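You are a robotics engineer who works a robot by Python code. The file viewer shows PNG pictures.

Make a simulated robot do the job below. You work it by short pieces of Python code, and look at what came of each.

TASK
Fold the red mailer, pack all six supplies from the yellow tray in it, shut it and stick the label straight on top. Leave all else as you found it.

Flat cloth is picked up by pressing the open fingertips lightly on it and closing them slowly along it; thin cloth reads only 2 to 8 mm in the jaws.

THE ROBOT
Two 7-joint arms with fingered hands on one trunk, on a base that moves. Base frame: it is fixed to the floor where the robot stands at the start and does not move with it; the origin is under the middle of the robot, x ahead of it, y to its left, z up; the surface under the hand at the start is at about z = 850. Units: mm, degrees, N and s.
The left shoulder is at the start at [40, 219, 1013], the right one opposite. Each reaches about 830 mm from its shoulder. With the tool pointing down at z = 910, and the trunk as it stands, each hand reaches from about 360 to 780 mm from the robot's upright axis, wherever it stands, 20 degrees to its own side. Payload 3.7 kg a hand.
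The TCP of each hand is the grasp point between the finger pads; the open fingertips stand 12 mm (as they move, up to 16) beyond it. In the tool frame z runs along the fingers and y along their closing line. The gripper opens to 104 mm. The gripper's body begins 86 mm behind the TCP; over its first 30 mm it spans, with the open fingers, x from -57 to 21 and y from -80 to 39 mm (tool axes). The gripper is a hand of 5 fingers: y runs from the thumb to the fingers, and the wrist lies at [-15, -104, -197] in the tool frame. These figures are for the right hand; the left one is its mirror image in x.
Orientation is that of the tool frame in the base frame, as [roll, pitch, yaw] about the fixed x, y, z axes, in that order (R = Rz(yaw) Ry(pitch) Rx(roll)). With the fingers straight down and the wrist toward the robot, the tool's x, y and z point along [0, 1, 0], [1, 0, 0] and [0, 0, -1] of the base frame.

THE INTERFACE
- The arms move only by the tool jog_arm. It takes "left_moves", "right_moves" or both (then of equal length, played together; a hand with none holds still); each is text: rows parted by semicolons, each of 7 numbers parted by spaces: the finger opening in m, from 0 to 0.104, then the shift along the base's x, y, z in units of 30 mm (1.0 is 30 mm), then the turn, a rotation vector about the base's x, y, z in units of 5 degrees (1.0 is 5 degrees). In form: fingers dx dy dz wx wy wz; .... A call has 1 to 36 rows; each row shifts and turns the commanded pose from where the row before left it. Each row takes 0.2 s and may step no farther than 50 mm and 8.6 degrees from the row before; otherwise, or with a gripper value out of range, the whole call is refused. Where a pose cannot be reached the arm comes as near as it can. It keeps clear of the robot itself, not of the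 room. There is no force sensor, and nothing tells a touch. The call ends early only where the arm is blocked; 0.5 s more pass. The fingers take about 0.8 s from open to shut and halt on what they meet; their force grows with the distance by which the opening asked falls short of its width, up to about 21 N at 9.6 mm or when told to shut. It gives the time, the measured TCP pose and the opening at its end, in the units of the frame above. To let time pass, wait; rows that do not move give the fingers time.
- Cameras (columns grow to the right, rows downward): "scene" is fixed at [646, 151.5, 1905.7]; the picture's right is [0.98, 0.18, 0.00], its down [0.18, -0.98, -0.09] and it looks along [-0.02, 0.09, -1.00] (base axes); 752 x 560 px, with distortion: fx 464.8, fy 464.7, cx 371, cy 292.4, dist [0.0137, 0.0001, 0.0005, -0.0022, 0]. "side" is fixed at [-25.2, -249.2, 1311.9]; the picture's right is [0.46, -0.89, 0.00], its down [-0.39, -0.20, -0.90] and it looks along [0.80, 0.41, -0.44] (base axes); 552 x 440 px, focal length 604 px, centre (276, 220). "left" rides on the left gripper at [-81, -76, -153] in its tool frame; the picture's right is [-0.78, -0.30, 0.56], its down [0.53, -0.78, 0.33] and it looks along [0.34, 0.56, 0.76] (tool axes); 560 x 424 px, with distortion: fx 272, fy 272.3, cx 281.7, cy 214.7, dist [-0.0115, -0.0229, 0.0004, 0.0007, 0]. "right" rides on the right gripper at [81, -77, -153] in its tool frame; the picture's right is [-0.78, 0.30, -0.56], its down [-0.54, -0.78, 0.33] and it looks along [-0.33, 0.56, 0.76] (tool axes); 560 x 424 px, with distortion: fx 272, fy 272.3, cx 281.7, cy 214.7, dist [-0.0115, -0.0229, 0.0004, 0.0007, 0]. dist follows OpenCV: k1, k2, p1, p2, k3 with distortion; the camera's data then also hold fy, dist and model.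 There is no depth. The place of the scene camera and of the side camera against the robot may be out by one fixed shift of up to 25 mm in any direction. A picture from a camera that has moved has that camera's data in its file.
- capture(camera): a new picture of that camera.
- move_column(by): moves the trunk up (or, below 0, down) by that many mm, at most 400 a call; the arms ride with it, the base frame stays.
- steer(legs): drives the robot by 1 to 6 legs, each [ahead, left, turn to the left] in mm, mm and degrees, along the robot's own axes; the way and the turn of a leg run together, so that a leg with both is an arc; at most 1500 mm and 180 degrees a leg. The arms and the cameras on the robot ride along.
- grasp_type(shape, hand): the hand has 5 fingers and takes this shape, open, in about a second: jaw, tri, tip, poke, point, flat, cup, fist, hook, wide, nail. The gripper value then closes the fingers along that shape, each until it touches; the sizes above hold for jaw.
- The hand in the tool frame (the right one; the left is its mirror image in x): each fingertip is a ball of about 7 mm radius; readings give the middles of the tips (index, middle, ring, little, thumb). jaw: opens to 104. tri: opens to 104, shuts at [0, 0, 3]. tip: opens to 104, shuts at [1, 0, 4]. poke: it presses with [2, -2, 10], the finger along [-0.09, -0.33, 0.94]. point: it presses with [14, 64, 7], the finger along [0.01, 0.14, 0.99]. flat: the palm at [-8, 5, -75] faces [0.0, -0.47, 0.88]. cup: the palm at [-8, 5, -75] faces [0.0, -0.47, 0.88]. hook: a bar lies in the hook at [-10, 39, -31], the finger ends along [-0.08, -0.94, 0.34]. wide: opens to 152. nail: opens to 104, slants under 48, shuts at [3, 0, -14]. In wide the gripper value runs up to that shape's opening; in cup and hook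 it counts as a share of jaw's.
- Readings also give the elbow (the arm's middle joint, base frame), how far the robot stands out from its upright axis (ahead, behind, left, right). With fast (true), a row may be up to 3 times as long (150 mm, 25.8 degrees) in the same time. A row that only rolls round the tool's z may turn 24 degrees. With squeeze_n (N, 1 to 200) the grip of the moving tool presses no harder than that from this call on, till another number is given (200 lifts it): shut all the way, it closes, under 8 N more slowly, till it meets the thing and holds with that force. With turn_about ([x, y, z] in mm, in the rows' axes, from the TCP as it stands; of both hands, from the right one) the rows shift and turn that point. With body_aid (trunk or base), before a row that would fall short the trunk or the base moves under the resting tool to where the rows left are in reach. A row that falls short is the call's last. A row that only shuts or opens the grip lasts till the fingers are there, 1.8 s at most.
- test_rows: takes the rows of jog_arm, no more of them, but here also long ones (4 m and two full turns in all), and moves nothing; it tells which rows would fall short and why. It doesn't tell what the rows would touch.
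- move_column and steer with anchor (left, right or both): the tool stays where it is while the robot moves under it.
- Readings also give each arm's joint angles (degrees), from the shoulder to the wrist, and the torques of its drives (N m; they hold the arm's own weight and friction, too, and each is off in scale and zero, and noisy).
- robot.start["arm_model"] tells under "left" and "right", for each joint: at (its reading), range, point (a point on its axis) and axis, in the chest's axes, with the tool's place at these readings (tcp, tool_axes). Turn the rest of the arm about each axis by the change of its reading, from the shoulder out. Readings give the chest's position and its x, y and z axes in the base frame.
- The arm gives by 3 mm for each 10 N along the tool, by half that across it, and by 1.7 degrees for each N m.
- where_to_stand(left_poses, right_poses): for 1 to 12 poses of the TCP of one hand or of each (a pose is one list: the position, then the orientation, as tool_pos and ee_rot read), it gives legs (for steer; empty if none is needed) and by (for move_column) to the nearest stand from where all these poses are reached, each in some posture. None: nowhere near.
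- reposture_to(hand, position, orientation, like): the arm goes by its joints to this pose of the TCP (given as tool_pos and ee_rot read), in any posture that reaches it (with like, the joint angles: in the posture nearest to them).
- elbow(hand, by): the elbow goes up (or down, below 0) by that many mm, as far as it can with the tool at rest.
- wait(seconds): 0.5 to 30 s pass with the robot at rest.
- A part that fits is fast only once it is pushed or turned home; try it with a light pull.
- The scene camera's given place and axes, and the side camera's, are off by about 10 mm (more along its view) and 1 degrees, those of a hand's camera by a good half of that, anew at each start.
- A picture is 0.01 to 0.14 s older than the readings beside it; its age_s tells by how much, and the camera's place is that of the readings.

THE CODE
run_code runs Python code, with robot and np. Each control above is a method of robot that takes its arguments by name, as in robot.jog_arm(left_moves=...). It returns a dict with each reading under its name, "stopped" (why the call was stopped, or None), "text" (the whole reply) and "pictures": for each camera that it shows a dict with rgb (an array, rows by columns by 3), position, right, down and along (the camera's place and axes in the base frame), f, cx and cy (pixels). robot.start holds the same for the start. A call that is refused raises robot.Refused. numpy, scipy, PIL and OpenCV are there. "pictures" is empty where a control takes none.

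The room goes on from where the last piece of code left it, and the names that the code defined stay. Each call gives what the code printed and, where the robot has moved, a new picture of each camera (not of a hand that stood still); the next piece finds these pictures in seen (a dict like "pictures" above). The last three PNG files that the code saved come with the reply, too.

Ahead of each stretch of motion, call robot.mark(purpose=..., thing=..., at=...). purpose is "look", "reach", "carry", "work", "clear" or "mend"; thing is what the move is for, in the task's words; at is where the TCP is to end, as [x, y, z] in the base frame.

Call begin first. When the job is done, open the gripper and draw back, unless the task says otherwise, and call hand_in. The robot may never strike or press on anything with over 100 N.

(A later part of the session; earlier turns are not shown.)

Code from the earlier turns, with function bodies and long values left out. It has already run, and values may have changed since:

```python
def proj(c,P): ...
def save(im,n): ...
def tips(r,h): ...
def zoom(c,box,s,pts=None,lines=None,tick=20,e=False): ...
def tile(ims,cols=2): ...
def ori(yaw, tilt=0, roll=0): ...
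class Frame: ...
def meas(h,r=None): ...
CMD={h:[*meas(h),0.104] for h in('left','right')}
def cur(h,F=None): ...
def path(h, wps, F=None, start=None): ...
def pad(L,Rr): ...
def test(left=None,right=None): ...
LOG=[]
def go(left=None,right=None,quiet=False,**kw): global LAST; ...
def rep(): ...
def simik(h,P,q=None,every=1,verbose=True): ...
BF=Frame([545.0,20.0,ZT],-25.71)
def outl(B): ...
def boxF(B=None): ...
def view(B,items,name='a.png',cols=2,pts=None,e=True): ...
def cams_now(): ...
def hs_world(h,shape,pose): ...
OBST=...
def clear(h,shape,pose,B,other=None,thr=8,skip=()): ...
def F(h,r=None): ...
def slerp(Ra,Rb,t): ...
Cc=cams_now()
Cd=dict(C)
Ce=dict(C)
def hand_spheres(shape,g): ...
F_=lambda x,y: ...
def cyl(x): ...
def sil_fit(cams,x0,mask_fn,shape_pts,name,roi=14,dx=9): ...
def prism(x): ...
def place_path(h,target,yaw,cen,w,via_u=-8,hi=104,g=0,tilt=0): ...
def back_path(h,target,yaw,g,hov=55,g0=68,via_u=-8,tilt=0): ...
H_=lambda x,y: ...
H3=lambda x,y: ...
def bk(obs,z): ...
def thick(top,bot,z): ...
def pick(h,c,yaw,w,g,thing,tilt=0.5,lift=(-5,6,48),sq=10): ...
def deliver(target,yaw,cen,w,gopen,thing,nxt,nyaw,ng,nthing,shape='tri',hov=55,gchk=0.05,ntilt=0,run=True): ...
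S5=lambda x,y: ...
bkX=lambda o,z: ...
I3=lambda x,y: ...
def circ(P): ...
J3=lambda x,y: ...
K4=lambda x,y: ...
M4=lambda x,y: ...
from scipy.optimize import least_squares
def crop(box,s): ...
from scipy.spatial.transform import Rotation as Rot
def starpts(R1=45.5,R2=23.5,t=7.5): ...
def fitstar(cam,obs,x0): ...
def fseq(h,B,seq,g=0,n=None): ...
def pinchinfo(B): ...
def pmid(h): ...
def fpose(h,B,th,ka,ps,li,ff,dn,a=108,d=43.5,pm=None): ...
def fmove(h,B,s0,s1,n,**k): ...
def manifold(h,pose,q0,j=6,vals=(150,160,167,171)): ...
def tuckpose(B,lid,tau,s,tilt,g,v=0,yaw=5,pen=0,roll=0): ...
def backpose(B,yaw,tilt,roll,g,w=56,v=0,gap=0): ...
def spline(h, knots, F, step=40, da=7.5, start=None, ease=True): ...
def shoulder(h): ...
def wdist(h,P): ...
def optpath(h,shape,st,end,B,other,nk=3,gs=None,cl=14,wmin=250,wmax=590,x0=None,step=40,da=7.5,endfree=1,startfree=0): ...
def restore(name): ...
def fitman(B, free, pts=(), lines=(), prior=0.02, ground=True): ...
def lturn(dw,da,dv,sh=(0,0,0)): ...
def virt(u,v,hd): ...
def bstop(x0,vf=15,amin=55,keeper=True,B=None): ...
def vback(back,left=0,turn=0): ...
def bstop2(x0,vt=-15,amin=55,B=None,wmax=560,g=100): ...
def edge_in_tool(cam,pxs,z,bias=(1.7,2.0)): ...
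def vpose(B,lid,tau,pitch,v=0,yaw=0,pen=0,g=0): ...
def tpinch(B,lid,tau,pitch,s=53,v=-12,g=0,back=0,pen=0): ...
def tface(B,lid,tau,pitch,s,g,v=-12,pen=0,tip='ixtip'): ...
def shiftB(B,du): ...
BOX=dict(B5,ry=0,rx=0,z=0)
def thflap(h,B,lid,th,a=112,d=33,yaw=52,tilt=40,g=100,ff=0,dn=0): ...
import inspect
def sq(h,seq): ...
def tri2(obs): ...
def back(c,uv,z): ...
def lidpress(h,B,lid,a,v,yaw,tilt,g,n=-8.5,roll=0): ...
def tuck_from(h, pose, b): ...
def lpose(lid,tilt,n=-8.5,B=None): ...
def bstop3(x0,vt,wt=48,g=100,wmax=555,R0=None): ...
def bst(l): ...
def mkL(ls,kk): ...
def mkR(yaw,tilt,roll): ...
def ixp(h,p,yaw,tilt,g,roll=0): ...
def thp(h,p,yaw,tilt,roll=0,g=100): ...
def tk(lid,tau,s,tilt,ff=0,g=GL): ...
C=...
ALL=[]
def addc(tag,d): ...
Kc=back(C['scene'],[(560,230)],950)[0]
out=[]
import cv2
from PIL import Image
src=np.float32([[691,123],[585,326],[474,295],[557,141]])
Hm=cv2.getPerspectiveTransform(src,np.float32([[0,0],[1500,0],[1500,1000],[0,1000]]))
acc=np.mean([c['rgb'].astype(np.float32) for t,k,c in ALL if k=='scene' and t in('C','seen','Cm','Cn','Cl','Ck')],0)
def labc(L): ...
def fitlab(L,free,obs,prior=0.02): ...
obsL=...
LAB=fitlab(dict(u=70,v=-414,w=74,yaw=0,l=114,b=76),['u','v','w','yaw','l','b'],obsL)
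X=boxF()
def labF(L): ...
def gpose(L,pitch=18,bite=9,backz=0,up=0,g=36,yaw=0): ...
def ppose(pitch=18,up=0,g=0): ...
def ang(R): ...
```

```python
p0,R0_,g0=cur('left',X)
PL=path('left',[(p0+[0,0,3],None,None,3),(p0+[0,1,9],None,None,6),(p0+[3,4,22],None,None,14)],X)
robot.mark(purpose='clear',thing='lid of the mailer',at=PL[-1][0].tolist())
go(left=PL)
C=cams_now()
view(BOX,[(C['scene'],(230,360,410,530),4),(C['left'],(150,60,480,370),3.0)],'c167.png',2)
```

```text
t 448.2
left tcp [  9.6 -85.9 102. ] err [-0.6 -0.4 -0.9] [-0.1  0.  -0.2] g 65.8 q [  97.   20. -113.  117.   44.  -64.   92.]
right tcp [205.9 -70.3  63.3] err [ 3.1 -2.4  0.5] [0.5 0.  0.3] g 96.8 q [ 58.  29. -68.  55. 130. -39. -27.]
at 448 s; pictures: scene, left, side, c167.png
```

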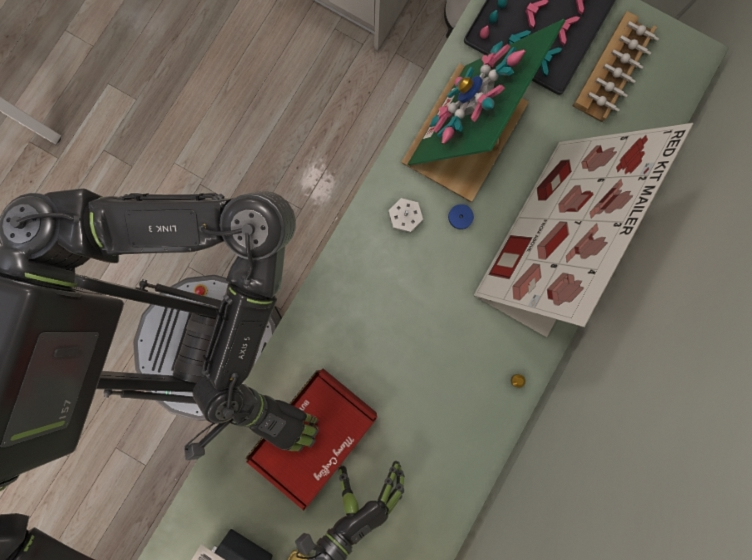

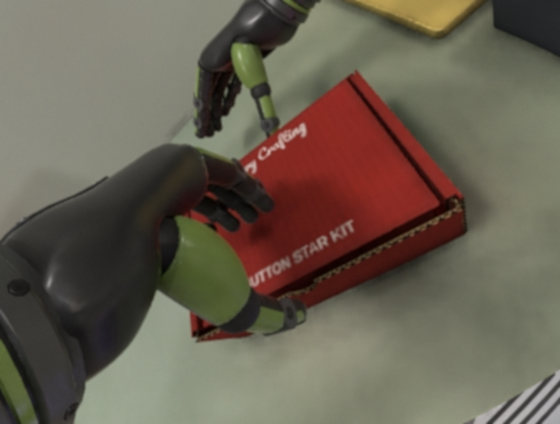

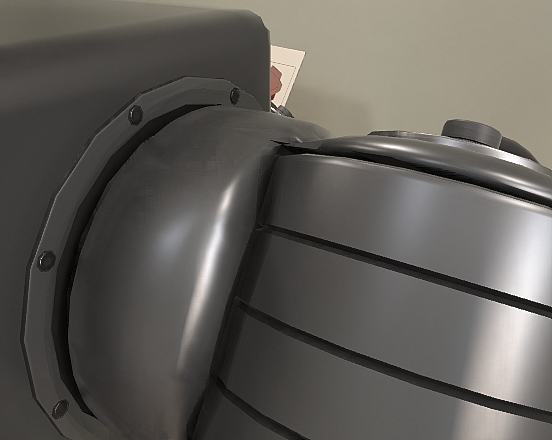

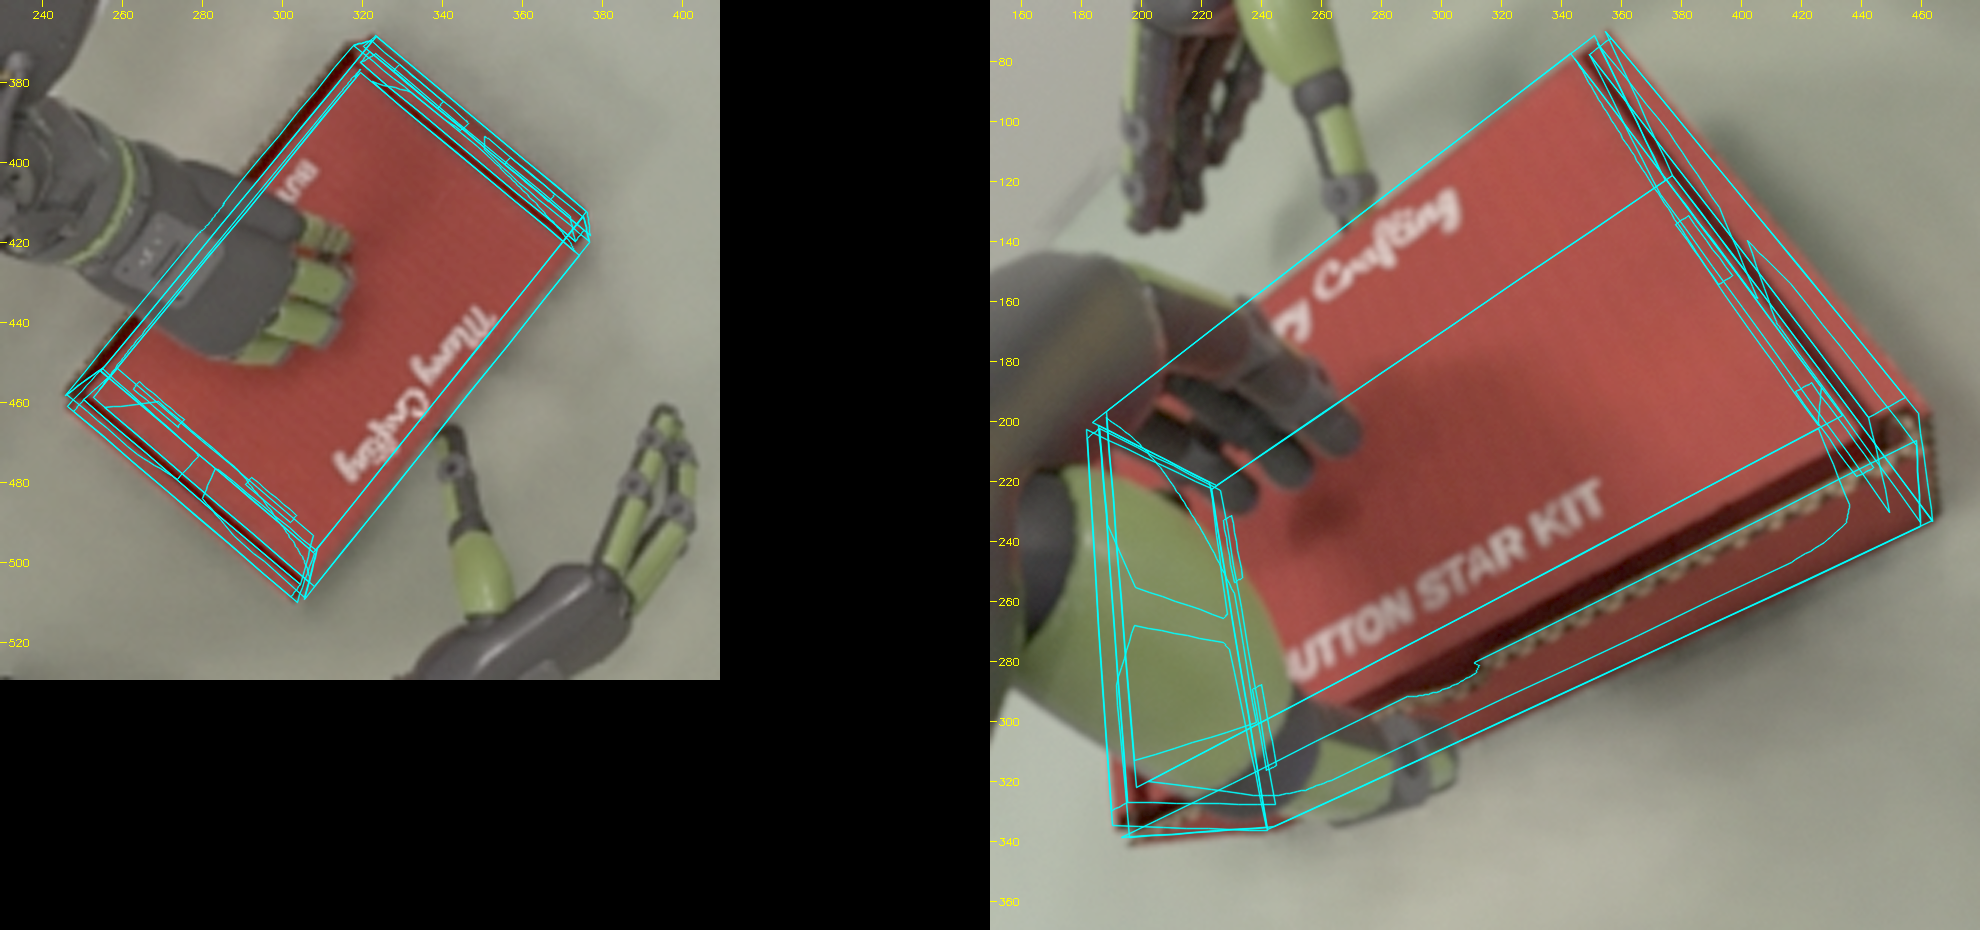

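```python
from scipy.interpolate import CubicSpline
def blocks(label=True):
    Fl=labF(LAB)
    b=[('box',X,(-85,81),(-121,121),76),('disp',Fl,(-33,90),(-58,58),75),('tray',BF,(175,490),(-530,-280),18)]
    return b+([('label',Fl,(-57,0),(-39,39),76)] if label else [])
def bdist(Q,rad,bl):
    out={}
    for n,Fr,ur,vr,H in bl:
        q=Fr.l(Q); lo=np.array([ur[0],vr[0],-100 if n!='label' else 72]); hi=np.array([ur[1],vr[1],H]); d=np.maximum(lo-q,q-hi)
        out[n]=np.linalg.norm(np.maximum(d,0),axis=1)+np.minimum(d.max(1),0)-rad
    L=BF.l(Q);e=np.maximum(-133.5-0.107*L[:,1]-L[:,0],0); out['table']=np.hypot(e,np.maximum(L[:,2],0))-rad+np.where(e==0,np.minimum(L[:,2],0),0)
    return out
def clr2(h,shape,pose,thr=15,label=True):
    Q,rad,nm=hs_world(h,shape,pose); return {k:(round(float(d.min())),nm[int(d.argmin())]) for k,d in bdist(Q,rad,blocks(label)).items() if d.min()<thr}
def optp2(h,shape,st,end,x0,gs,cl=22,wmin=285,wmax=585,step=42,da=7.5,label=True,sf=1,ef=1):
    p0,R0_=st[:2]; p1,R1=end[:2]; S=shoulder(h); o=np.array([-15 if h=='right' else 15,-104,-197.]); nk=len(x0)
    ts=np.linspace(0,1,nk+2); N=24; tt=np.linspace(0,1,N+1); gs=np.interp(tt,np.linspace(0,1,len(gs)),gs)
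    HS=[hand_spheres(shape,g) for g in gs]; mir=[-1,1,1] if h=='left' else 1; bl=blocks(label)
    def poses(x,tt):
        x=x.reshape(nk,6); cp=CubicSpline(ts,np.vstack([BF.l(p0),x[:,:3],BF.l(p1)]),bc_type='natural'); cr=CubicSpline(ts,np.vstack([np.zeros(3),x[:,3:],np.zeros(3)]),bc_type='natural')
        return [(BF.w(cp(t)),Rot.from_rotvec(np.radians(cr(t))).as_matrix()@slerp(R0_,R1,t)) for t in tt]
    def f(x):
        P=poses(x,tt); r=[]
        for i,(p,R) in enumerate(P):
            if i==0: continue
            r+=list((p-P[i-1][0])*0.12)+list(np.degrees(Rot.from_matrix(R@P[i-1][1].T).as_rotvec())*0.5)
            if i==N: break
            Sp_,nm=HS[i]; Q=(Sp_[:,:3]*mir)@R.T+p; c_=cl if (i>sf and i<N-ef) else 8
            for d in bdist(Q,Sp_[:,3],bl).values(): r+=list(np.maximum(c_-d,0))
            d=np.linalg.norm(p+R@o-S); r+=[max(wmin-d,0),max(d-wmax,0)*2]
        return np.array(r)
    s=least_squares(f,np.array(x0,float).ravel(),max_nfev=30,x_scale=10)
    tf=np.linspace(0,1,200); P=poses(s.x,tf)
    L=np.r_[0,np.cumsum([max(np.linalg.norm(b[0]-a[0])/step,np.degrees(Rot.from_matrix(b[1]@a[1].T).magnitude())/da) for a,b in zip(P[:-1],P[1:])])]
    n=int(np.ceil(L[-1]+0.8)); e=np.r_[0.55,np.ones(n-2),0.55]; ti=np.interp(np.cumsum(e)/e.sum()*L[-1],L,tf)
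    print('cost',round(s.cost),s.x.reshape(nk,6).round().tolist())
    return [(p,R,float(np.interp(t,tt,gs))/1000) for (p,R),t in zip(poses(s.x,ti),ti)]
PRE=gpose(LAB,20,backz=50,up=22,g=100)
PR=optp2('right','jaw',CMD['right'],PRE,[[215,-190,150,0,0,0],[140,-320,170,0,0,0],[40,-400,150,0,0,0]],[100,100])
o=simik('right',PR+[gpose(LAB,20,backz=30),gpose(LAB,20)],verbose=False); wd=wdist('right',PR)
for i,p in enumerate(PR): print(i,BF.l(p[0]).round(),wd[i],o[i][0].round(),round(o[i][1]),o[i][3].round(),o[i][4].round(),clr2('right','jaw',p,25))
t=test(right=PR+[gpose(LAB,20,backz=30),gpose(LAB,20)])
```

```text
cost 135 [[225.0, -183.0, 109.0, 1.0, -5.0, 6.0], [113.0, -283.0, 139.0, 3.0, -8.0, 7.0], [27.0, -381.0, 158.0, 2.0, -12.0, 10.0]]
0 [212. -86.  70.] 551 [ 51.  28. -49.  59. 110. -44. -21.] 0 [ -24. -459.  200.] [ 211. -286.  171.] {'box': (10, 'thtip')}
1 [ 226. -120.   85.] 535 [ 45.  31. -39.  65. 102. -44. -21.] 0 [ -39. -483.  187.] [ 205. -321.  182.] {}
2 [ 232. -155.   98.] 513 [ 38.  35. -32.  73.  98. -42. -22.] 0 [ -59. -510.  175.] [ 189. -355.  190.] {}
3 [ 223. -188.  110.] 479 [ 30.  39. -25.  84.  94. -36. -20.] 0 [ -87. -545.  165.] [ 157. -385.  194.] {}
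4 [ 198. -217.  120.] 434 [ 19.  45. -21.  97.  88. -27. -13.] 0 [-123. -586.  164.] [ 110. -409.  194.] {'box': (22, 'thtip')}
5 [ 167. -241.  127.] 391 [  8.  51. -17. 108.  76. -18.  -2.] 0 [-158. -622.  173.] [  60. -426.  192.] {}
6 [ 136. -265.  134.] 351 [ -6.  50.  -7. 117.  59. -14.   9.] 0 [-205. -639.  168.] [  11. -442.  189.] {}
7 [ 106. -289.  141.] 319 [-20.  47.   4. 125.  52. -10.  10.] 0 [-259. -647.  162.] [ -34. -459.  183.] {}
8 [  78. -317.  149.] 298 [-33.  44.  11. 129.  49.  -2.   7.] 0 [-307. -657.  173.] [ -75. -478.  174.] {}
9 [  54. -346.  156.] 287 [-44.  42.  15. 131.  43.   9.   9.] 0 [-351. -663.  191.] [-111. -497.  162.] {}
10 [  34. -373.  159.] 285 [-50.  34.  19. 132.  29.  17.  16.] 0 [-399. -647.  192.] [-143. -510.  147.] {'label': (23, 'thtip')}
11 [  17. -393.  155.] 284 [-52.  22.  21. 132.  15.  21.  23.] 0 [-446. -606.  179.] [-172. -511.  132.] {'label': (22, 'thtip')}
12 [   3. -406.  145.] 285 [-52.  10.  22. 132.   2.  24.  28.] 0 [-483. -552.  167.] [-198. -501.  118.] {'label': (24, 'thtip')}
13 [  -8. -416.  134.] 287 [-51.   0.  22. 132.  -6.  26.  28.] 0 [-506. -501.  161.] [-218. -487.  104.] {}
14 [ -19. -423.  121.] 292 [-52.  -6.  20. 130.  -2.  28.  17.] 0 [-519. -470.  165.] [-235. -470.   91.] {}
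15 [ -24. -427.  114.] 296 [-53.  -6.  18. 130.   6.  30.   5.] 0 [-524. -468.  169.] [-243. -461.   83.] {}
18 rows: every row is in reach
right fingertips at the last pose, as now bent (base frame): [[406.0, -375.0, 979.0], [401.0, -391.0, 978.0], [391.0, -406.0, 981.0], [370.0, -414.0, 985.0], [366.0, -366.0, 871.0]]
at 448 s; pictures: scene, side
```

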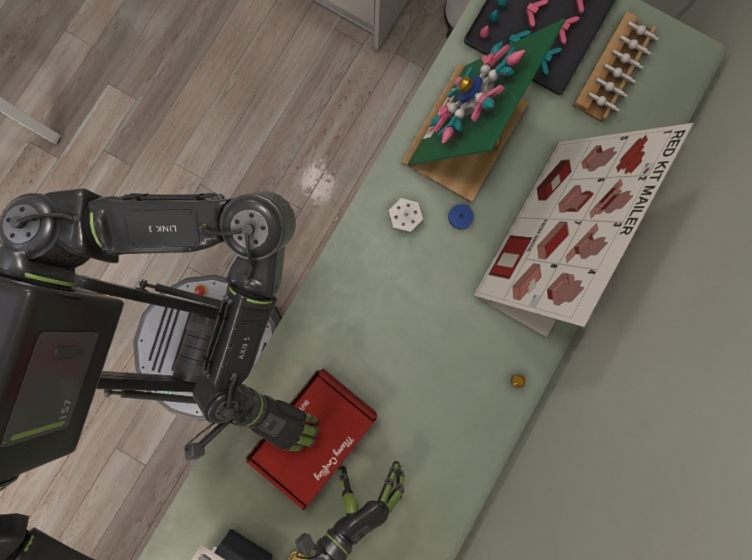

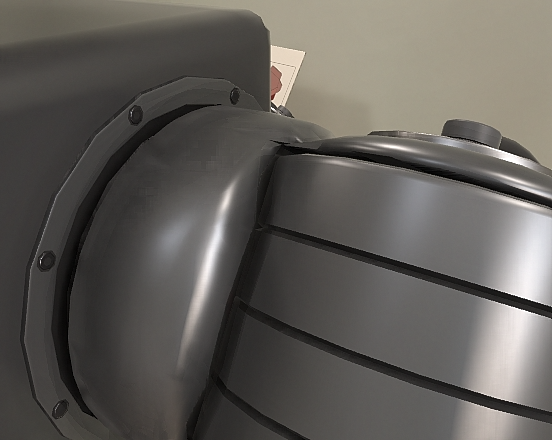

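```python
LW=(np.array([36,72,135.]),ori(-72,4),30)
PL=spline('left',[((-30,35,128),ori(-28,4),52),LW],X,step=26,da=7)
LP=(X.w([38,-20,90]),X.R@ori(-75,2),0.03)
print(len(PL),wdist('left',PL+[LP]))
for i,p in enumerate(PL):
    c=clr2('left','jaw',p,20); d=clear('left','jaw',p,BOX,other=('right','jaw',PR[min(i,len(PR)-1)]),thr=40).get('other')
    if c or d: print(i,c,d)
print([x[0].round().tolist() for x in simik('left',PL+[LP],verbose=False)[-2:]])
print(BF.l(back(Cc['right'],[(408,373),(410,400)],0)).round())
t=test(left=pad(PL,PR)[0]+[LP],right=PR)
if 'every row' in t:
    robot.mark(purpose='reach',thing='label',at=PR[-1][0].tolist())
    go(left=PL,right=PR)
    r=robot.grasp_type(shape='tri',hand='right'); LAST=r; LOG.append(r); CMD['right'][2]=0.104
    rep(); print(LAST['right_fingertips'],BF.l(LAST['right_elbow']).round())
    C=cams_now()
```

```text
12 [357, 363, 373, 385, 401, 421, 442, 464, 488, 512, 537, 547, 547]
[[73.0, 17.0, -66.0, 60.0, 101.0, -76.0, -59.0], [70.0, 7.0, -71.0, 60.0, 96.0, -69.0, -55.0]]
[[ -303. -2033.  -850.]
 [ -452. -2018.  -850.]]
17 rows: every row is in reach
left fingertips at the last pose, as now bent (base frame): [[578.0, -167.0, 937.0], [594.0, -171.0, 936.0], [611.0, -175.0, 940.0], [625.0, -177.0, 952.0], [604.0, -88.0, 934.0]]
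right fingertips at the last pose, as now bent (base frame): [[362.0, -358.0, 1018.0], [357.0, -374.0, 1017.0], [347.0, -389.0, 1020.0], [326.0, -397.0, 1024.0], [322.0, -349.0, 910.0]]
t 452.0
left tcp [112.6 -20.2 135.5] err [-0.2 -0.3  0.5] [0.1 0.4 0. ] g 31.3 q [ 87.  19. -95.  60. 127. -63. -65.]
right tcp [ -23.5 -428.3  113.8] err [ 0.4 -1.7 -0.3] [-0.4  0.1  0.2] g 100.1 q [-30.  69. -50. 130.  83.  96. -59.]
t 452.9
left tcp [112.4 -20.2 135.6] err [-0.4 -0.4  0.6] [0.1 0.4 0. ] g 31.3 q [ 87.  19. -95.  60. 127. -63. -65.]
right tcp [ -23.8 -428.8  113.9] err [ 0.2 -2.1 -0.2] [-0.3 -0.   0.2] g 96.7 q [-30.  69. -50. 130.  83.  96. -59.]
[[8.1, 58.7, 2.6], [-9.0, 58.5, 3.7], [-25.0, -6.9, -52.1], [-36.5, -9.0, -57.4], [0.4, -58.9, 1.8]] [-240. -700.  256.]
at 453 s; pictures: scene, right, left, side
```

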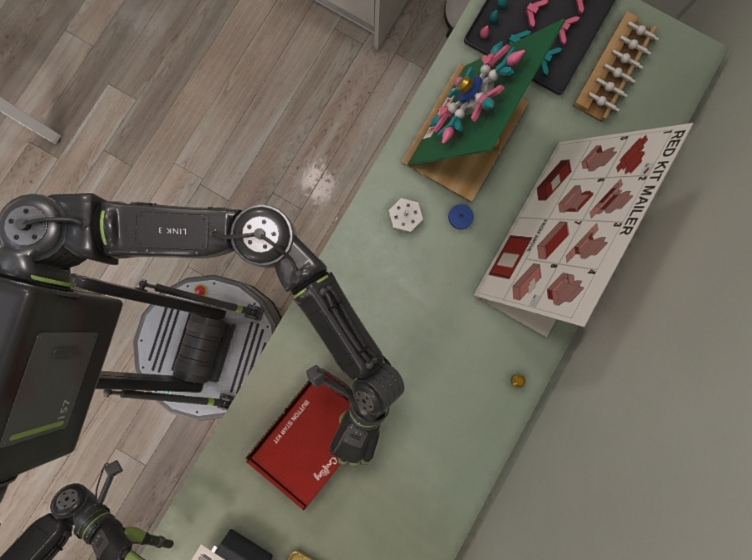

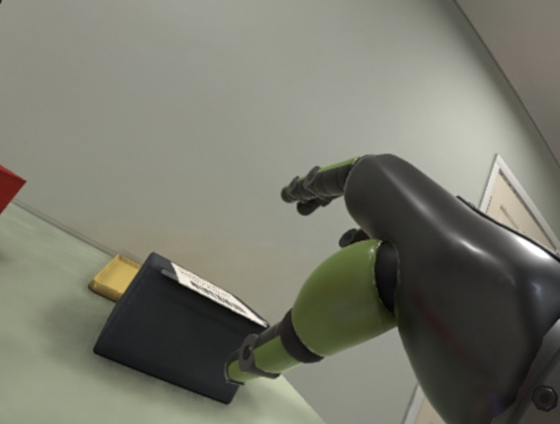

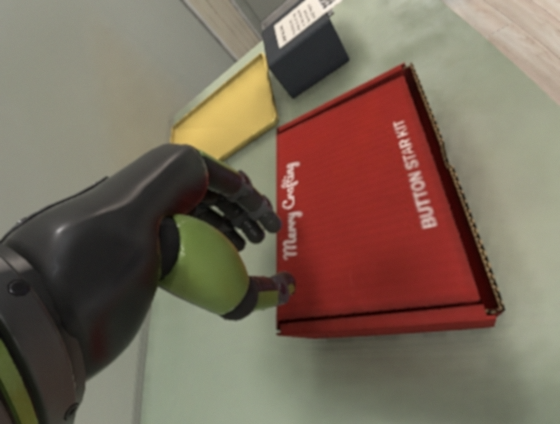

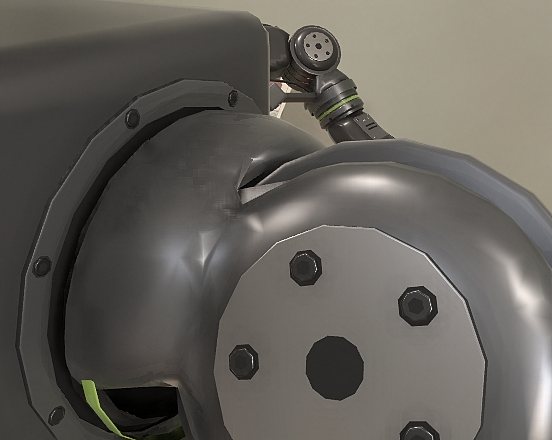

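```python
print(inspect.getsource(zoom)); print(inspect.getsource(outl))
def labl(L):
    Q=labc(L); return [Q[[0,1,2,3,0]]]
def vlab(items,name,cols=2,Q=None):
    Q=labc(LAB) if Q is None else Q
    ims=[]
    for c,box,s in items:
        im=zoom(c,box,s); im=np.array(im); uv=(proj(c,Q)-np.array(box[:2])+0.5)*s
        for q in uv:
            if np.all(np.isfinite(q)): cv2.circle(im,(int(q[0]),int(q[1])),4,(0,255,255),1)
        ims.append(Image.fromarray(im))
    save(tile(ims,cols),name)
vlab([(C['right'],(130,235,290,350),7),(C['left'],(255,0,355,100),7)],'c168.png')
print(proj(C['right'],labc(LAB)).round(1),proj(C['left'],labc(LAB)).round(1))
```

```text
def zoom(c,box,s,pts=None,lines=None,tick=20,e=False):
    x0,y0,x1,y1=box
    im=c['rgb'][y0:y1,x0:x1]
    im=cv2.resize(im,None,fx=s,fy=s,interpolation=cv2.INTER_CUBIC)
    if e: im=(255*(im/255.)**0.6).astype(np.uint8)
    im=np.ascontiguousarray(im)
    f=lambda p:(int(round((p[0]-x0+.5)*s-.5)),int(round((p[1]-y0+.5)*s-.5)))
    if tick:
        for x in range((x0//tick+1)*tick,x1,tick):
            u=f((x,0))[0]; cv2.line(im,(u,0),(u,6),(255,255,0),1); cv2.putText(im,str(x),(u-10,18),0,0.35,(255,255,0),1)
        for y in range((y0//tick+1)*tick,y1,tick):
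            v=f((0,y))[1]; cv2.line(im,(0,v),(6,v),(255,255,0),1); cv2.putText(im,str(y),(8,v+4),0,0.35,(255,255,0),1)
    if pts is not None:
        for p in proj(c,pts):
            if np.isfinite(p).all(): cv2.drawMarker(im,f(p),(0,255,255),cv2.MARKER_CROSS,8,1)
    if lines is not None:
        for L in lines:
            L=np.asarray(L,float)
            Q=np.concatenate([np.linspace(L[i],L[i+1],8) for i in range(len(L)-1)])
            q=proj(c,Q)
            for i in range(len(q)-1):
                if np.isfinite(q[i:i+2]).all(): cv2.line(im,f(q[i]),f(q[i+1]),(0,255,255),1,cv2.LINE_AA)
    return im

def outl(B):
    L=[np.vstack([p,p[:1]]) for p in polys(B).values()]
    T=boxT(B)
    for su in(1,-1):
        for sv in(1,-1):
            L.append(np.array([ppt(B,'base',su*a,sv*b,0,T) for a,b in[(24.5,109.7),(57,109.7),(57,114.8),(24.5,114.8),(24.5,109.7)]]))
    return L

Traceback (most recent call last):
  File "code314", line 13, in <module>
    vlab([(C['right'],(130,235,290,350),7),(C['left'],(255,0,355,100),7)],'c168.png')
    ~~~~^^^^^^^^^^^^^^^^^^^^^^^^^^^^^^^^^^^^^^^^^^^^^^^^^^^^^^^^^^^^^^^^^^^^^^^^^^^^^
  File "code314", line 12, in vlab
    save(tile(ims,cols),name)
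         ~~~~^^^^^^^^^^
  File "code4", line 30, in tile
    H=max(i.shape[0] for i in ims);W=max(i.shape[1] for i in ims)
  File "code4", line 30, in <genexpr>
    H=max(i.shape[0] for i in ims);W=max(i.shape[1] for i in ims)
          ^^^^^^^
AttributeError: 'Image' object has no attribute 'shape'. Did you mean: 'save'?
at 453 s; pictures: none, as the robot has not moved
```

```python
def vlab(items,name,cols=2,Q=None,line=False):
    Q=labc(LAB) if Q is None else Q
    save(tile([zoom(c,box,s,pts=Q,lines=[Q[[0,1,2,3,0]]] if line else None,e=True) for c,box,s in items],cols),name)
vlab([(C['right'],(130,235,290,350),7),(C['left'],(255,0,355,100),7)],'c168.png')
print(proj(C['right'],labc(LAB)).round(1),proj(C['left'],labc(LAB)).round(1))
```

```text
[[169.5 261.5]
 [229.7 294. ]
 [266.8 326.8]
 [177.6 280.6]] [[280.5  45.6]
 [274.9  23.3]
 [335.6 -25.4]
 [349.1  -6.9]]
at 453 s; pictures: none, as the robot has not moved
```

View /workdir/runs/start0/c168.png

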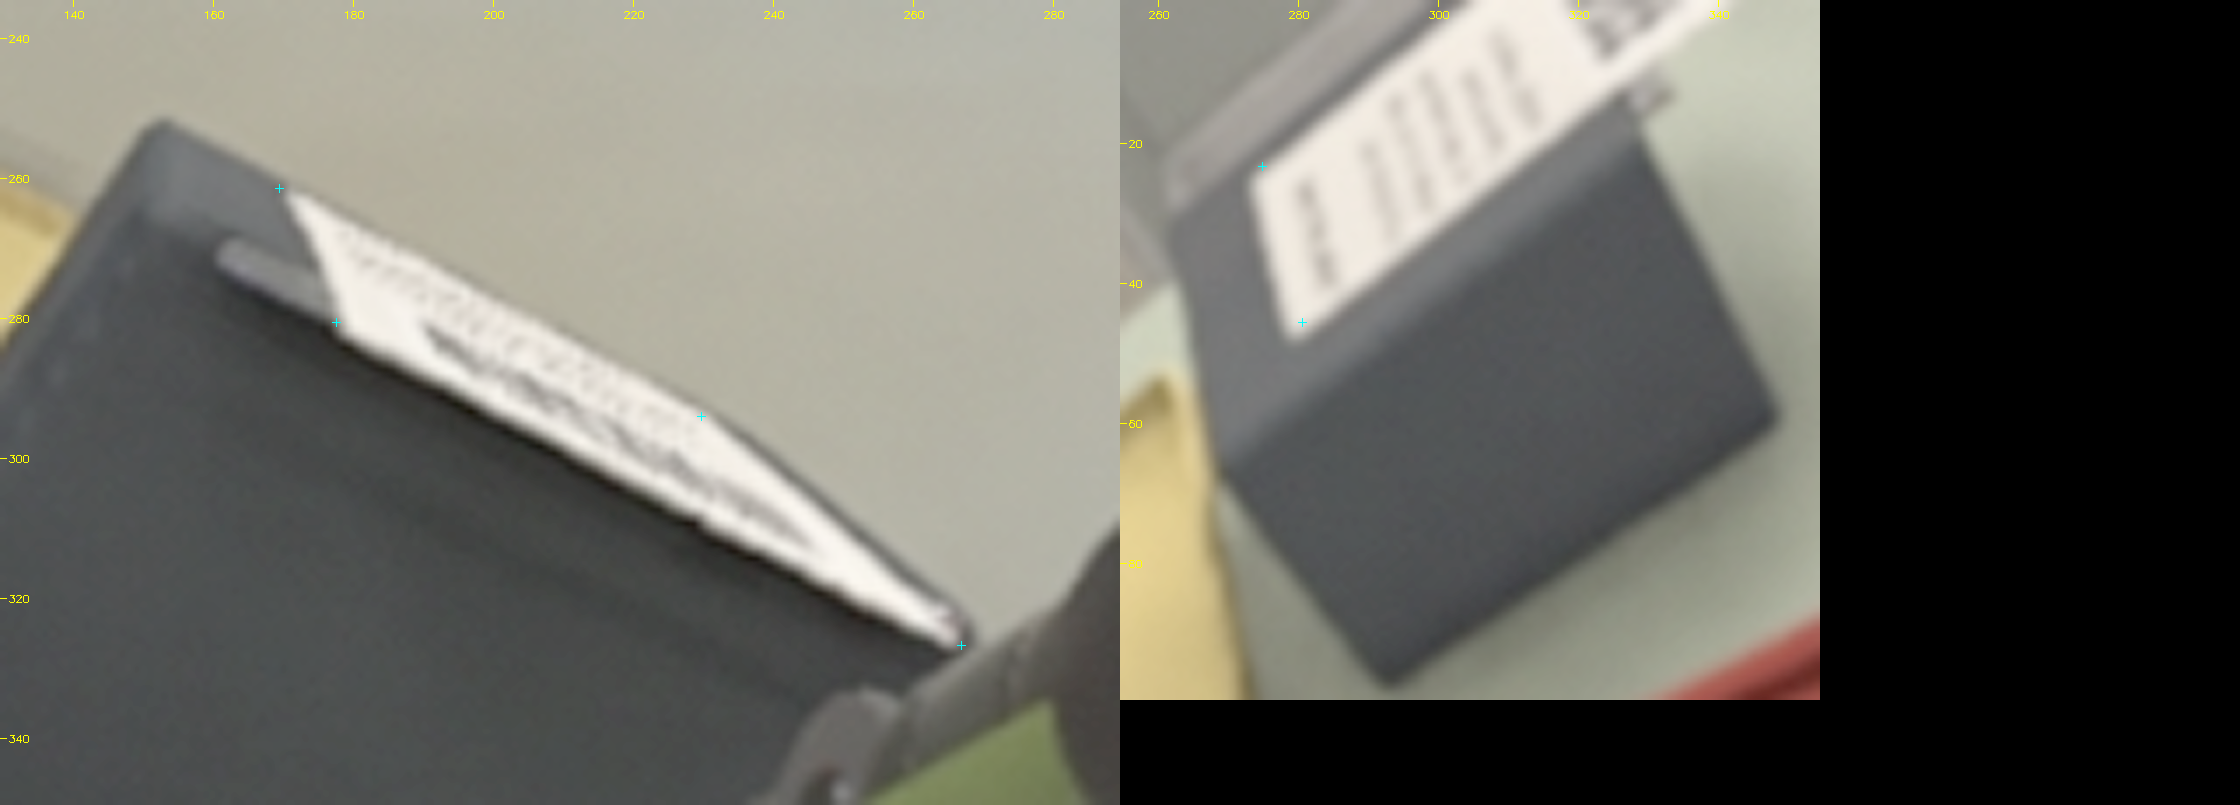

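```python
obsL+=[(C['right'],0,(170.3,261.8)),(C['right'],1,(229.7,294.5)),(C['right'],2,(266.5,327)),(C['right'],3,(178,282)),(C['left'],0,(279,48)),(C['left'],1,(273,24.5))]
LAB=fitlab(LAB,['u','v','w','yaw','l','b'],obsL)
def gp(backz,up,g): 
    p,R,g=gpose(LAB,20,bite=11.5,backz=backz,up=up+1.0,g=g); return (p+BF.R@np.array([0,1.8,0]),R,g)
PR=[gp(44,12,80),gp(34,3,56),gp(22,-1,40),gp(11,-1,34),gp(3,0,30),gp(0,0,30)]
for p in PR: print(BF.l(p[0]).round(),clr2('right','tri',p,14))
Pcar=[gpose(LAB,20,backz=12,up=12),gpose(LAB,20,backz=25,up=40),(BF.w([5,-330,135]),X.R@ori(4,70),0),(BF.w([20,-220,145]),X.R@ori(2,70),0),ppose(20,25),ppose(20,0),(ppose(20)[0]-35*ppose(20)[1][:,2],*ppose(20)[1:])]
t=test(right=PR+Pcar)
if 'every row' in t:
    robot.mark(purpose='reach',thing='label',at=PR[-1][0].tolist())
    go(right=PR)
    C=cams_now(); print(labF(LAB).l(tips(LAST,'right')).round(1))
    vlab([(C['right'],(130,150,420,400),3.5),(C['scene'],(120,480,280,560),5)],'c169.png')
```

```text
{'u': (71.2, 0.5), 'v': (-418.8, 0.4), 'w': (74.5, 0.4), 'yaw': (5.0, 0.3), 'l': (114.5, 0.9), 'b': (76.4, 0.7)} [-0.2 -0.2 -1.2 -0.3  0.5 -0.2 -0.1 -0.4  1.  -0.6  0.3 -0.7 -0.4 -0.5 -0.8  0.2 -0.2 -0.1  0.2  0.5 -0.2 -0.4  1.3 -2.   1.7 -0.7]
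[ -16. -425.  102.] {}
[  -6. -424.   90.] {}
[   5. -423.   82.] {}
[  15. -422.   78.] {'label': (11, 'thtip')}
[  23. -421.   76.] {'disp': (13, 'thtip'), 'label': (10, 'thtip')}
[  26. -421.   75.] {'disp': (10, 'thtip'), 'label': (11, 'thtip')}
13 rows: every row is in reach
right fingertips at the last pose, as now bent (base frame): [[521.0, -79.0, 1027.0], [514.0, -94.0, 1027.0], [437.0, -71.0, 985.0], [426.0, -78.0, 985.0], [481.0, -66.0, 916.0]]
t 456.8
left tcp [112.3 -20.3 135.6] err [-0.5 -0.5  0.6] [ 0.1  0.4 -0.1] g 31.3 q [ 87.  19. -95.  60. 127. -63. -65.]
right tcp [  25.  -423.5   76.1] err [-0.7 -2.5  0.6] [-0.3 -0.   0.2] g 30.9 q [-23.  64. -48. 119.  87.  88. -54.]
[[ -37.2    7.9   94.3]
 [ -36.6   -9.3   96.2]
 [-101.8  -25.5   88.6]
 [-108.6  -37.    89.9]
 [ -51.8   -0.1   55. ]]
at 457 s; pictures: scene, right, side
```

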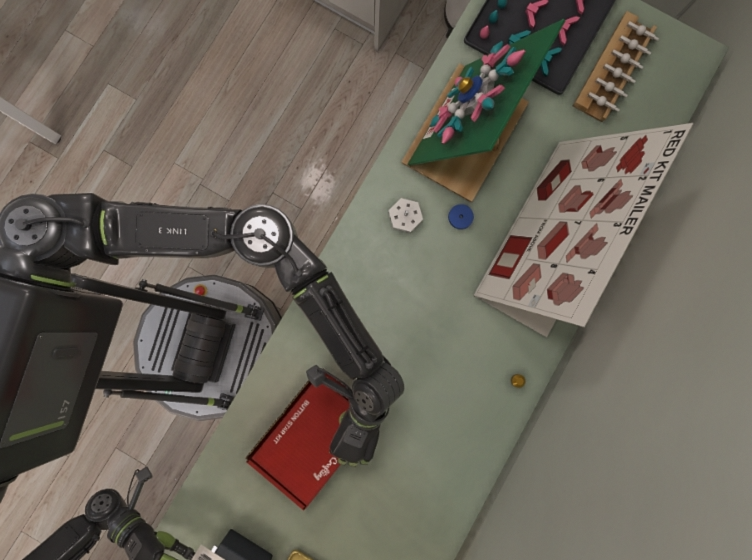

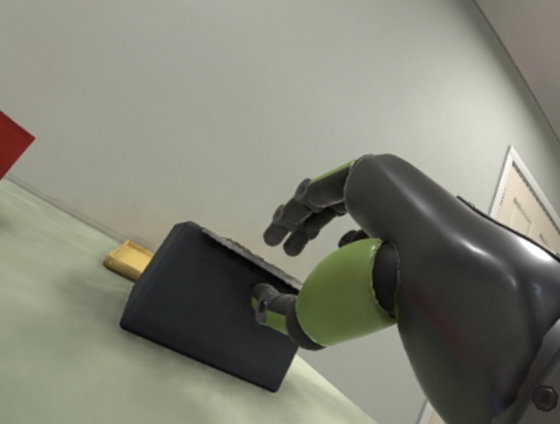

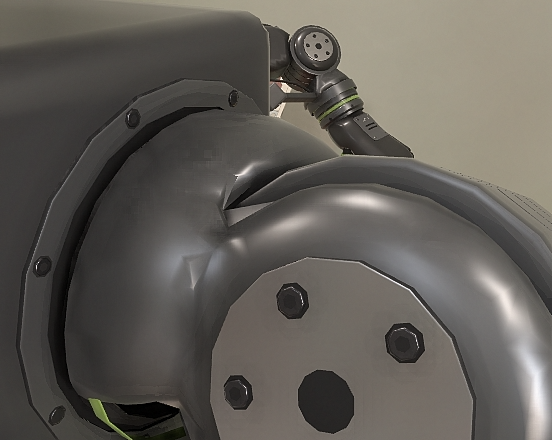

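```python
p,R,_=CMD['right']; Fa=F('right')
robot.mark(purpose='reach',thing='label',at=p.tolist())
go(right=[(p,R,0.0)],squeeze_n=10)
print(LAST['right_fingertips'],labF(LAB).l(tips(LAST,'right')).round(1).tolist(),F('right')-Fa)
C=cams_now()
vlab([(C['right'],(150,170,370,350),5),(C['left'],(255,0,355,100),7)],'c169.png')
```

```text
t 458.3
left tcp [112.3 -20.3 135.7] err [-0.5 -0.5  0.7] [0.1 0.4 0. ] g 31.3 q [ 87.  19. -95.  60. 127. -63. -65.]
right tcp [  26.1 -422.6   76.6] err [ 0.5 -1.6  1.1] [-0.2 -0.2  0.3] g 0.0 q [-23.  64. -48. 120.  87.  88. -54.]
[[9.0, 4.6, 4.3], [-9.6, 6.1, 2.9], [-24.8, -7.3, -56.3], [-36.7, -8.2, -61.4], [0.3, -8.0, 2.8]] [[-39.7, 9.2, 79.4], [-40.4, -9.4, 81.4], [-100.6, -24.9, 88.9], [-105.7, -36.8, 89.8], [-45.4, 0.4, 68.1]] [-0.9 -1.5 -2.4]
at 458 s; pictures: scene, right, side
```

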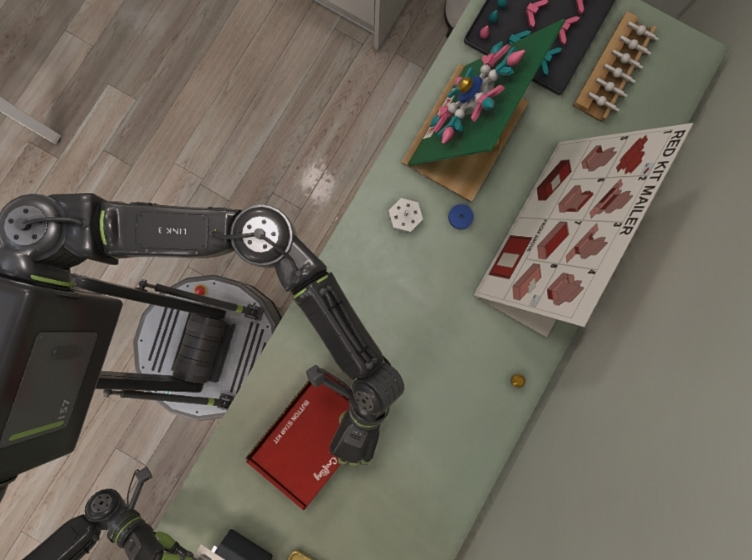

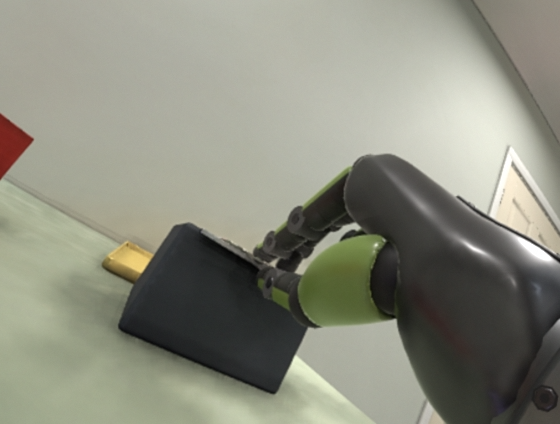

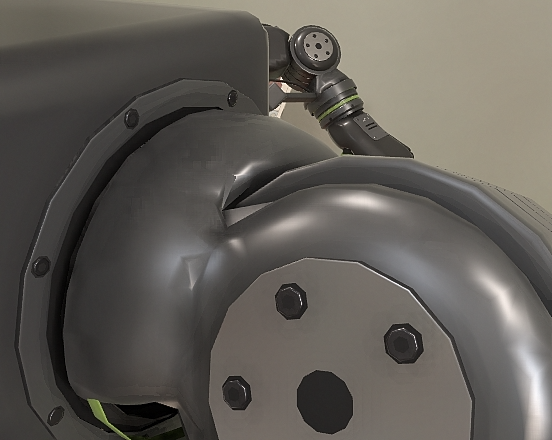

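```python
Fl=labF(LAB); p0,R0_,_=cur('right',Fl)
PR=[(Fl.w(p0+d),Fl.R@R0_,0.0) for d in[(-2,0,2),(-5,0,7),(-9,0,15),(-13,0,27),(-16,2,42),(-17,6,56)]]
print(wdist('right',PR)); t=test(right=PR)
if 'every row' in t:
    robot.mark(purpose='carry',thing='label',at=PR[-1][0].tolist())
    go(right=PR); print(LAST['right_fingertips'])
    C=cams_now()
    view(None,[(C['right'],(100,130,400,424),3.2),(C['left'],(230,0,400,110),4),(C['scene'],(120,480,280,560),5)],'c170.png',2)
```

```text
[340, 335, 326, 314, 298, 284]
6 rows: every row is in reach
right fingertips at the last pose, as now bent (base frame): [[381.0, -355.0, 985.0], [374.0, -371.0, 987.0], [312.0, -365.0, 995.0], [302.0, -373.0, 996.0], [372.0, -361.0, 974.0]]
t 459.9
left tcp [112.2 -20.2 135.6] err [-0.6 -0.4  0.6] [ 0.1  0.4 -0.1] g 31.3 q [ 87.  19. -95.  60. 127. -63. -65.]
right tcp [   8.5 -418.7  132.5] err [ 0.3 -2.2  1. ] [-0.3  0.1  0.3] g 0.0 q [-27.  71. -46. 132.  89.  92. -61.]
[[8.8, 0.9, 3.9], [-9.6, 4.4, 2.1], [-25.2, -3.5, -66.4], [-37.0, -4.8, -70.9], [0.0, -7.2, 3.0]]
at 460 s; pictures: scene, right, side, c170.png
```

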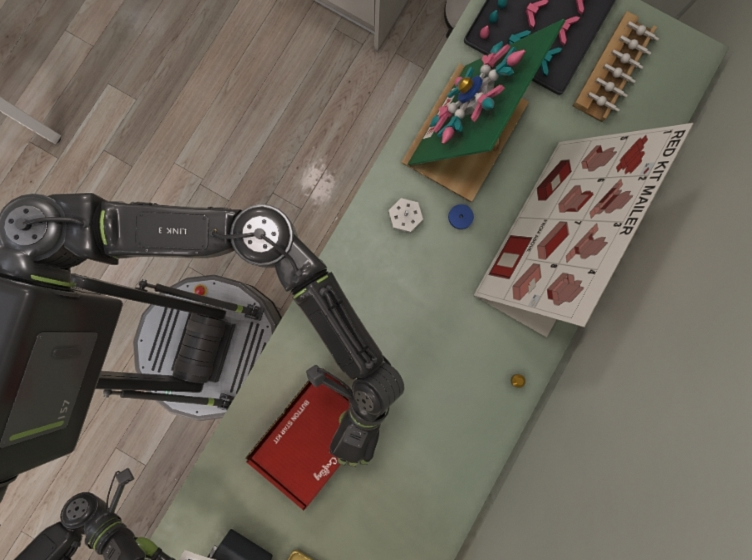

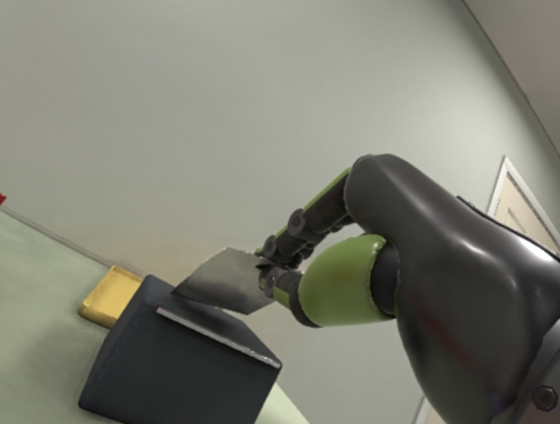

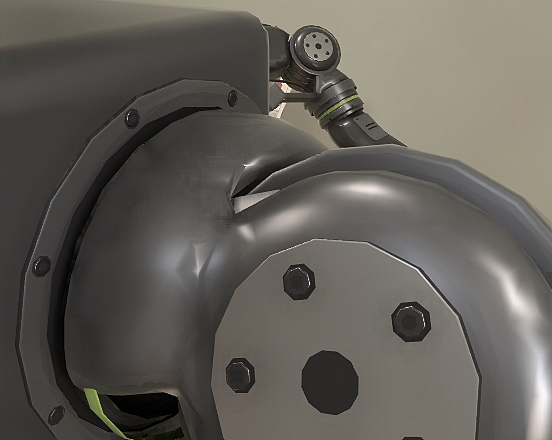

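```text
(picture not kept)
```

```python
ph,Rh=meas('right')
for n,o in dict(FL=[(C['right'],(169.5,293)),(C['left'],(296.5,35))],FR=[(C['right'],(247,314)),(C['left'],(281.5,8.5))],NL=[(C['right'],(228,247)),(C['scene'],(184,549.5))]).items():
    p,e=tri2(o); print(n,Fl.l(p).round(1),'tool',((p-ph)@Rh).round(1),e)
def labr(x,l=114.3,b=76.2):   # rigid label in the tool frame: near-edge middle, rotation vector (deg)
    Rm=Rot.from_rotvec(np.radians(x[3:6])).as_matrix()
    return np.array(x[:3])+np.array([[b/2,0,l],[-b/2,0,l],[-b/2,0,0],[b/2,0,0]])@Rm.T
def fith(obs,x0=(0,0,-11,0,0,0)):
    def f(x):
        Q=labr(x)@Rh.T+ph
        return np.r_[(x[:3]-np.array([0,0,-11]))*np.array([.1,.3,.1]),np.concatenate([proj(c,Q[i])-q for c,i,q in obs])]
    s=least_squares(f,np.array(x0,float)); print(s.x.round(1),s.fun[3:].round(1)); return s.x
XH=fith([(C['right'],0,(169.5,293)),(C['right'],1,(247,314)),(C['right'],3,(228,247)),(C['left'],0,(296.5,35)),(C['left'],1,(281.5,8.5)),(C['scene'],3,(184,549.5))])
Q=labr(XH)@Rh.T+ph; print(Fl.l(Q).round(1))
vlab([(C['right'],(150,220,330,340),8)],'c171.png',1,Q=Q,line=True)
```

```text
FL [28.9 39.  74.2] tool [ 33.3 -23.1 106. ] [array([-1.1,  0.8]), array([-0.4, -0.7])]
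FR [ 34.9 -36.2  87.6] tool [-42.   -8.9 106.8] [array([-0.5,  0.4]), array([-0.2, -0.4])]
NL [-74.5  41.8 126.2] tool [36.3 -9.8 -9. ] [array([-0.6, -0. ]), array([-0.1,  0.1])]
[ -1.8  -2.   -7.5   7.   -0.6 -10.5] [-0.8  0.3 -0.3  0.1 -0.1  0.  -0.7 -0.9  0.1 -0.9  0.3  0.9]
[[ 29.   38.9  74.6]
 [ 34.2 -35.9  88.1]
 [-67.7 -33.6 139.9]
 [-72.9  41.2 126.4]]
at 460 s; pictures: c171.png
```

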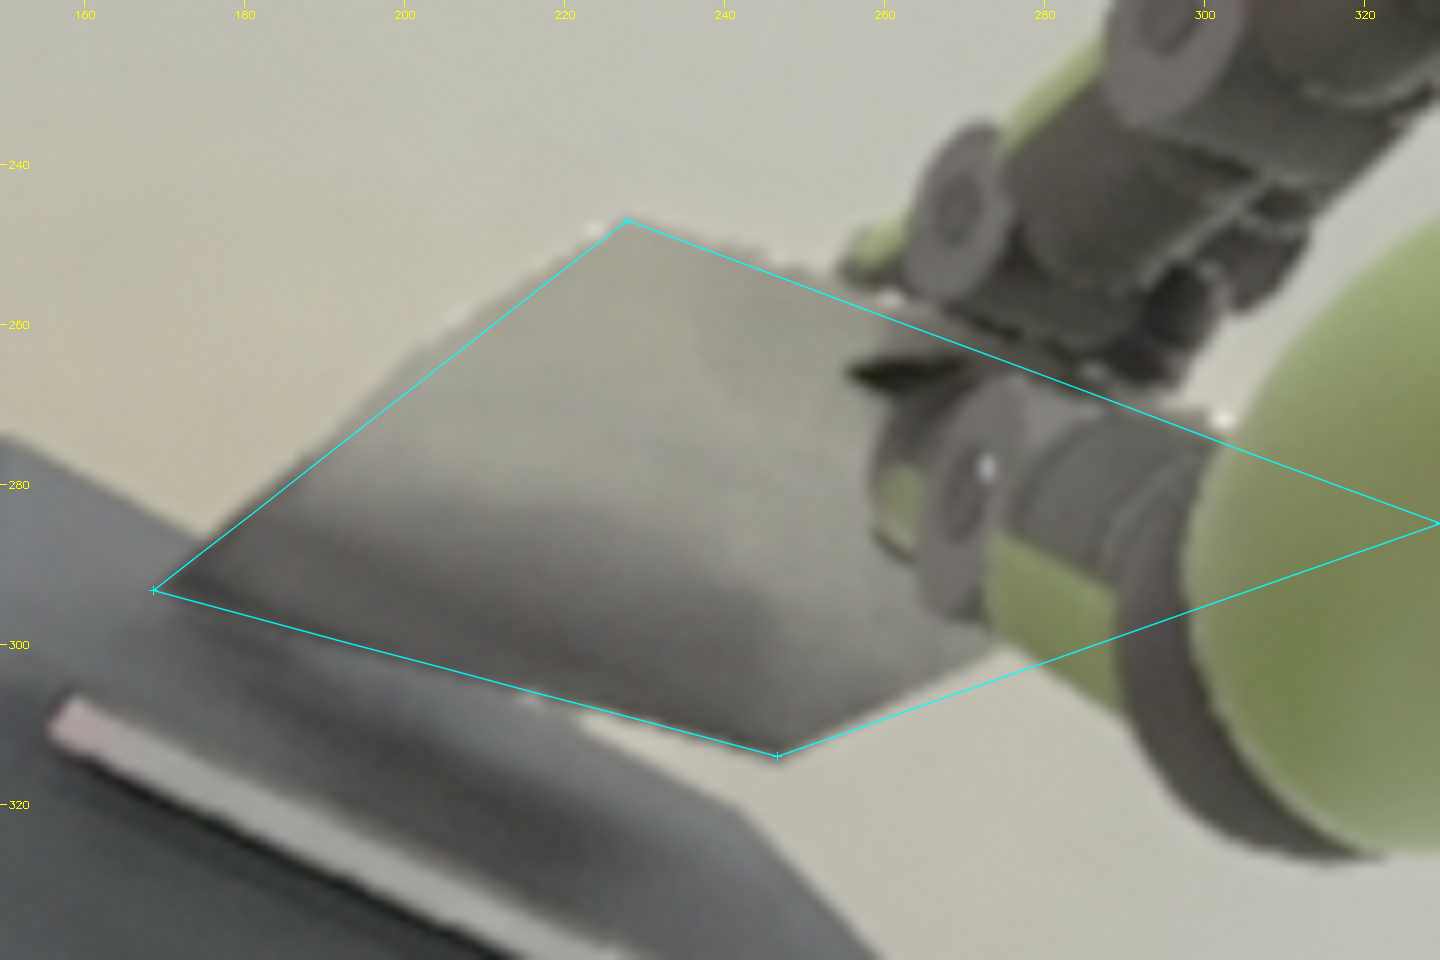

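```python
Rl=Rot.from_rotvec(np.radians(XH[3:6])).as_matrix()   # label in tool
def Rfor(pl,yaw=0,Rl=Rl): return X.R@ori(yaw,90-pl)@Rl.T
R1=BF.R.T@Rfor(19,4)
PR=spline('right',[((7,-405,152),slerp(BF.R.T@CMD['right'][1],R1,0.5),0),((8,-350,162),R1,0),((12,-285,160),BF.R.T@Rfor(19,1),0)],BF,step=26,da=5)
for p in PR: print(BF.l(p[0]).round(),BF.l(labr(XH)@p[1].T+p[0])[:2].round().tolist(),clr2('right','tri',p,25,label=False))
print(wdist('right',PR))
def place(pl,up,uf=57,v=-20,yaw=0,g=0,xh=None):
    xh=XH if xh is None else xh
    R=Rfor(pl,yaw,Rot.from_rotvec(np.radians(xh[3:6])).as_matrix()); return (X.w([uf,v,74+up])-R@labr(xh)[:2].mean(0),R,g/1000)
ex=[place(20,30),place(20,0),place(17,0)]
for p in ex: print(X.l(p[0]).round(),clr2('right','tri',p,30,label=False))
t=test(right=PR+ex)
if 'every row' in t:
    robot.mark(purpose='carry',thing='label',at=PR[-1][0].tolist())
    go(right=PR,squeeze_n=5); print(LAST['right_fingertips'])
    C=cams_now(); ph,Rh=meas('right')
    vlab([(C['right'],(130,200,330,370),4.5),(C['left'],(280,0,480,130),4.5),(C['scene'],(160,450,300,560),6)],'c172.png',2,Q=labr(XH)@Rh.T+ph)
```

```text
[   7. -412.  144.] [[99.0, -372.0, 92.0], [108.0, -447.0, 101.0]] {}
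[   7. -402.  154.] [[102.0, -362.0, 107.0], [107.0, -438.0, 113.0]] {}
[   7. -383.  159.] [[104.0, -344.0, 116.0], [108.0, -420.0, 120.0]] {}
[   8. -359.  162.] [[107.0, -321.0, 122.0], [108.0, -397.0, 123.0]] {}
[   9. -336.  162.] [[109.0, -299.0, 124.0], [109.0, -375.0, 124.0]] {}
[  10. -314.  162.] [[111.0, -279.0, 124.0], [109.0, -355.0, 124.0]] {}
[  11. -293.  161.] [[113.0, -260.0, 123.0], [110.0, -336.0, 123.0]] {}
[  12. -285.  160.] [[114.0, -253.0, 122.0], [110.0, -329.0, 122.0]] {}
[279, 277, 278, 286, 294, 303, 314, 318]
[-43. -19. 144.] {}
[-43. -19. 114.] {'box': (3, 'th1')}
[-44. -19. 108.] {'box': (-4, 'th1'), 'table': (24, 'wristm')}
11 rows: every row is in reach
right fingertips at the last pose, as now bent (base frame): [[532.0, -83.0, 961.0], [522.0, -99.0, 962.0], [454.0, -78.0, 963.0], [445.0, -86.0, 960.0], [526.0, -89.0, 952.0]]
t 462.0
left tcp [112.3 -19.7 135.6] err [-0.5  0.1  0.6] [ 0.1  0.4 -0.1] g 31.3 q [ 88.  19. -95.  60. 127. -63. -65.]
right tcp [  12.9 -285.9  160.9] err [ 0.9 -0.9  0.9] [-0.3 -0.   0.5] g 0.0 q [ -7.  32. -54. 126.  78.  87. -83.]
[[7.6, 2.2, 3.5], [-9.3, 5.3, 3.8], [-25.1, -3.3, -64.8], [-37.0, -4.8, -70.9], [0.6, -8.1, 2.5]]
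at 462 s; pictures: scene, right, side, c172.png
```

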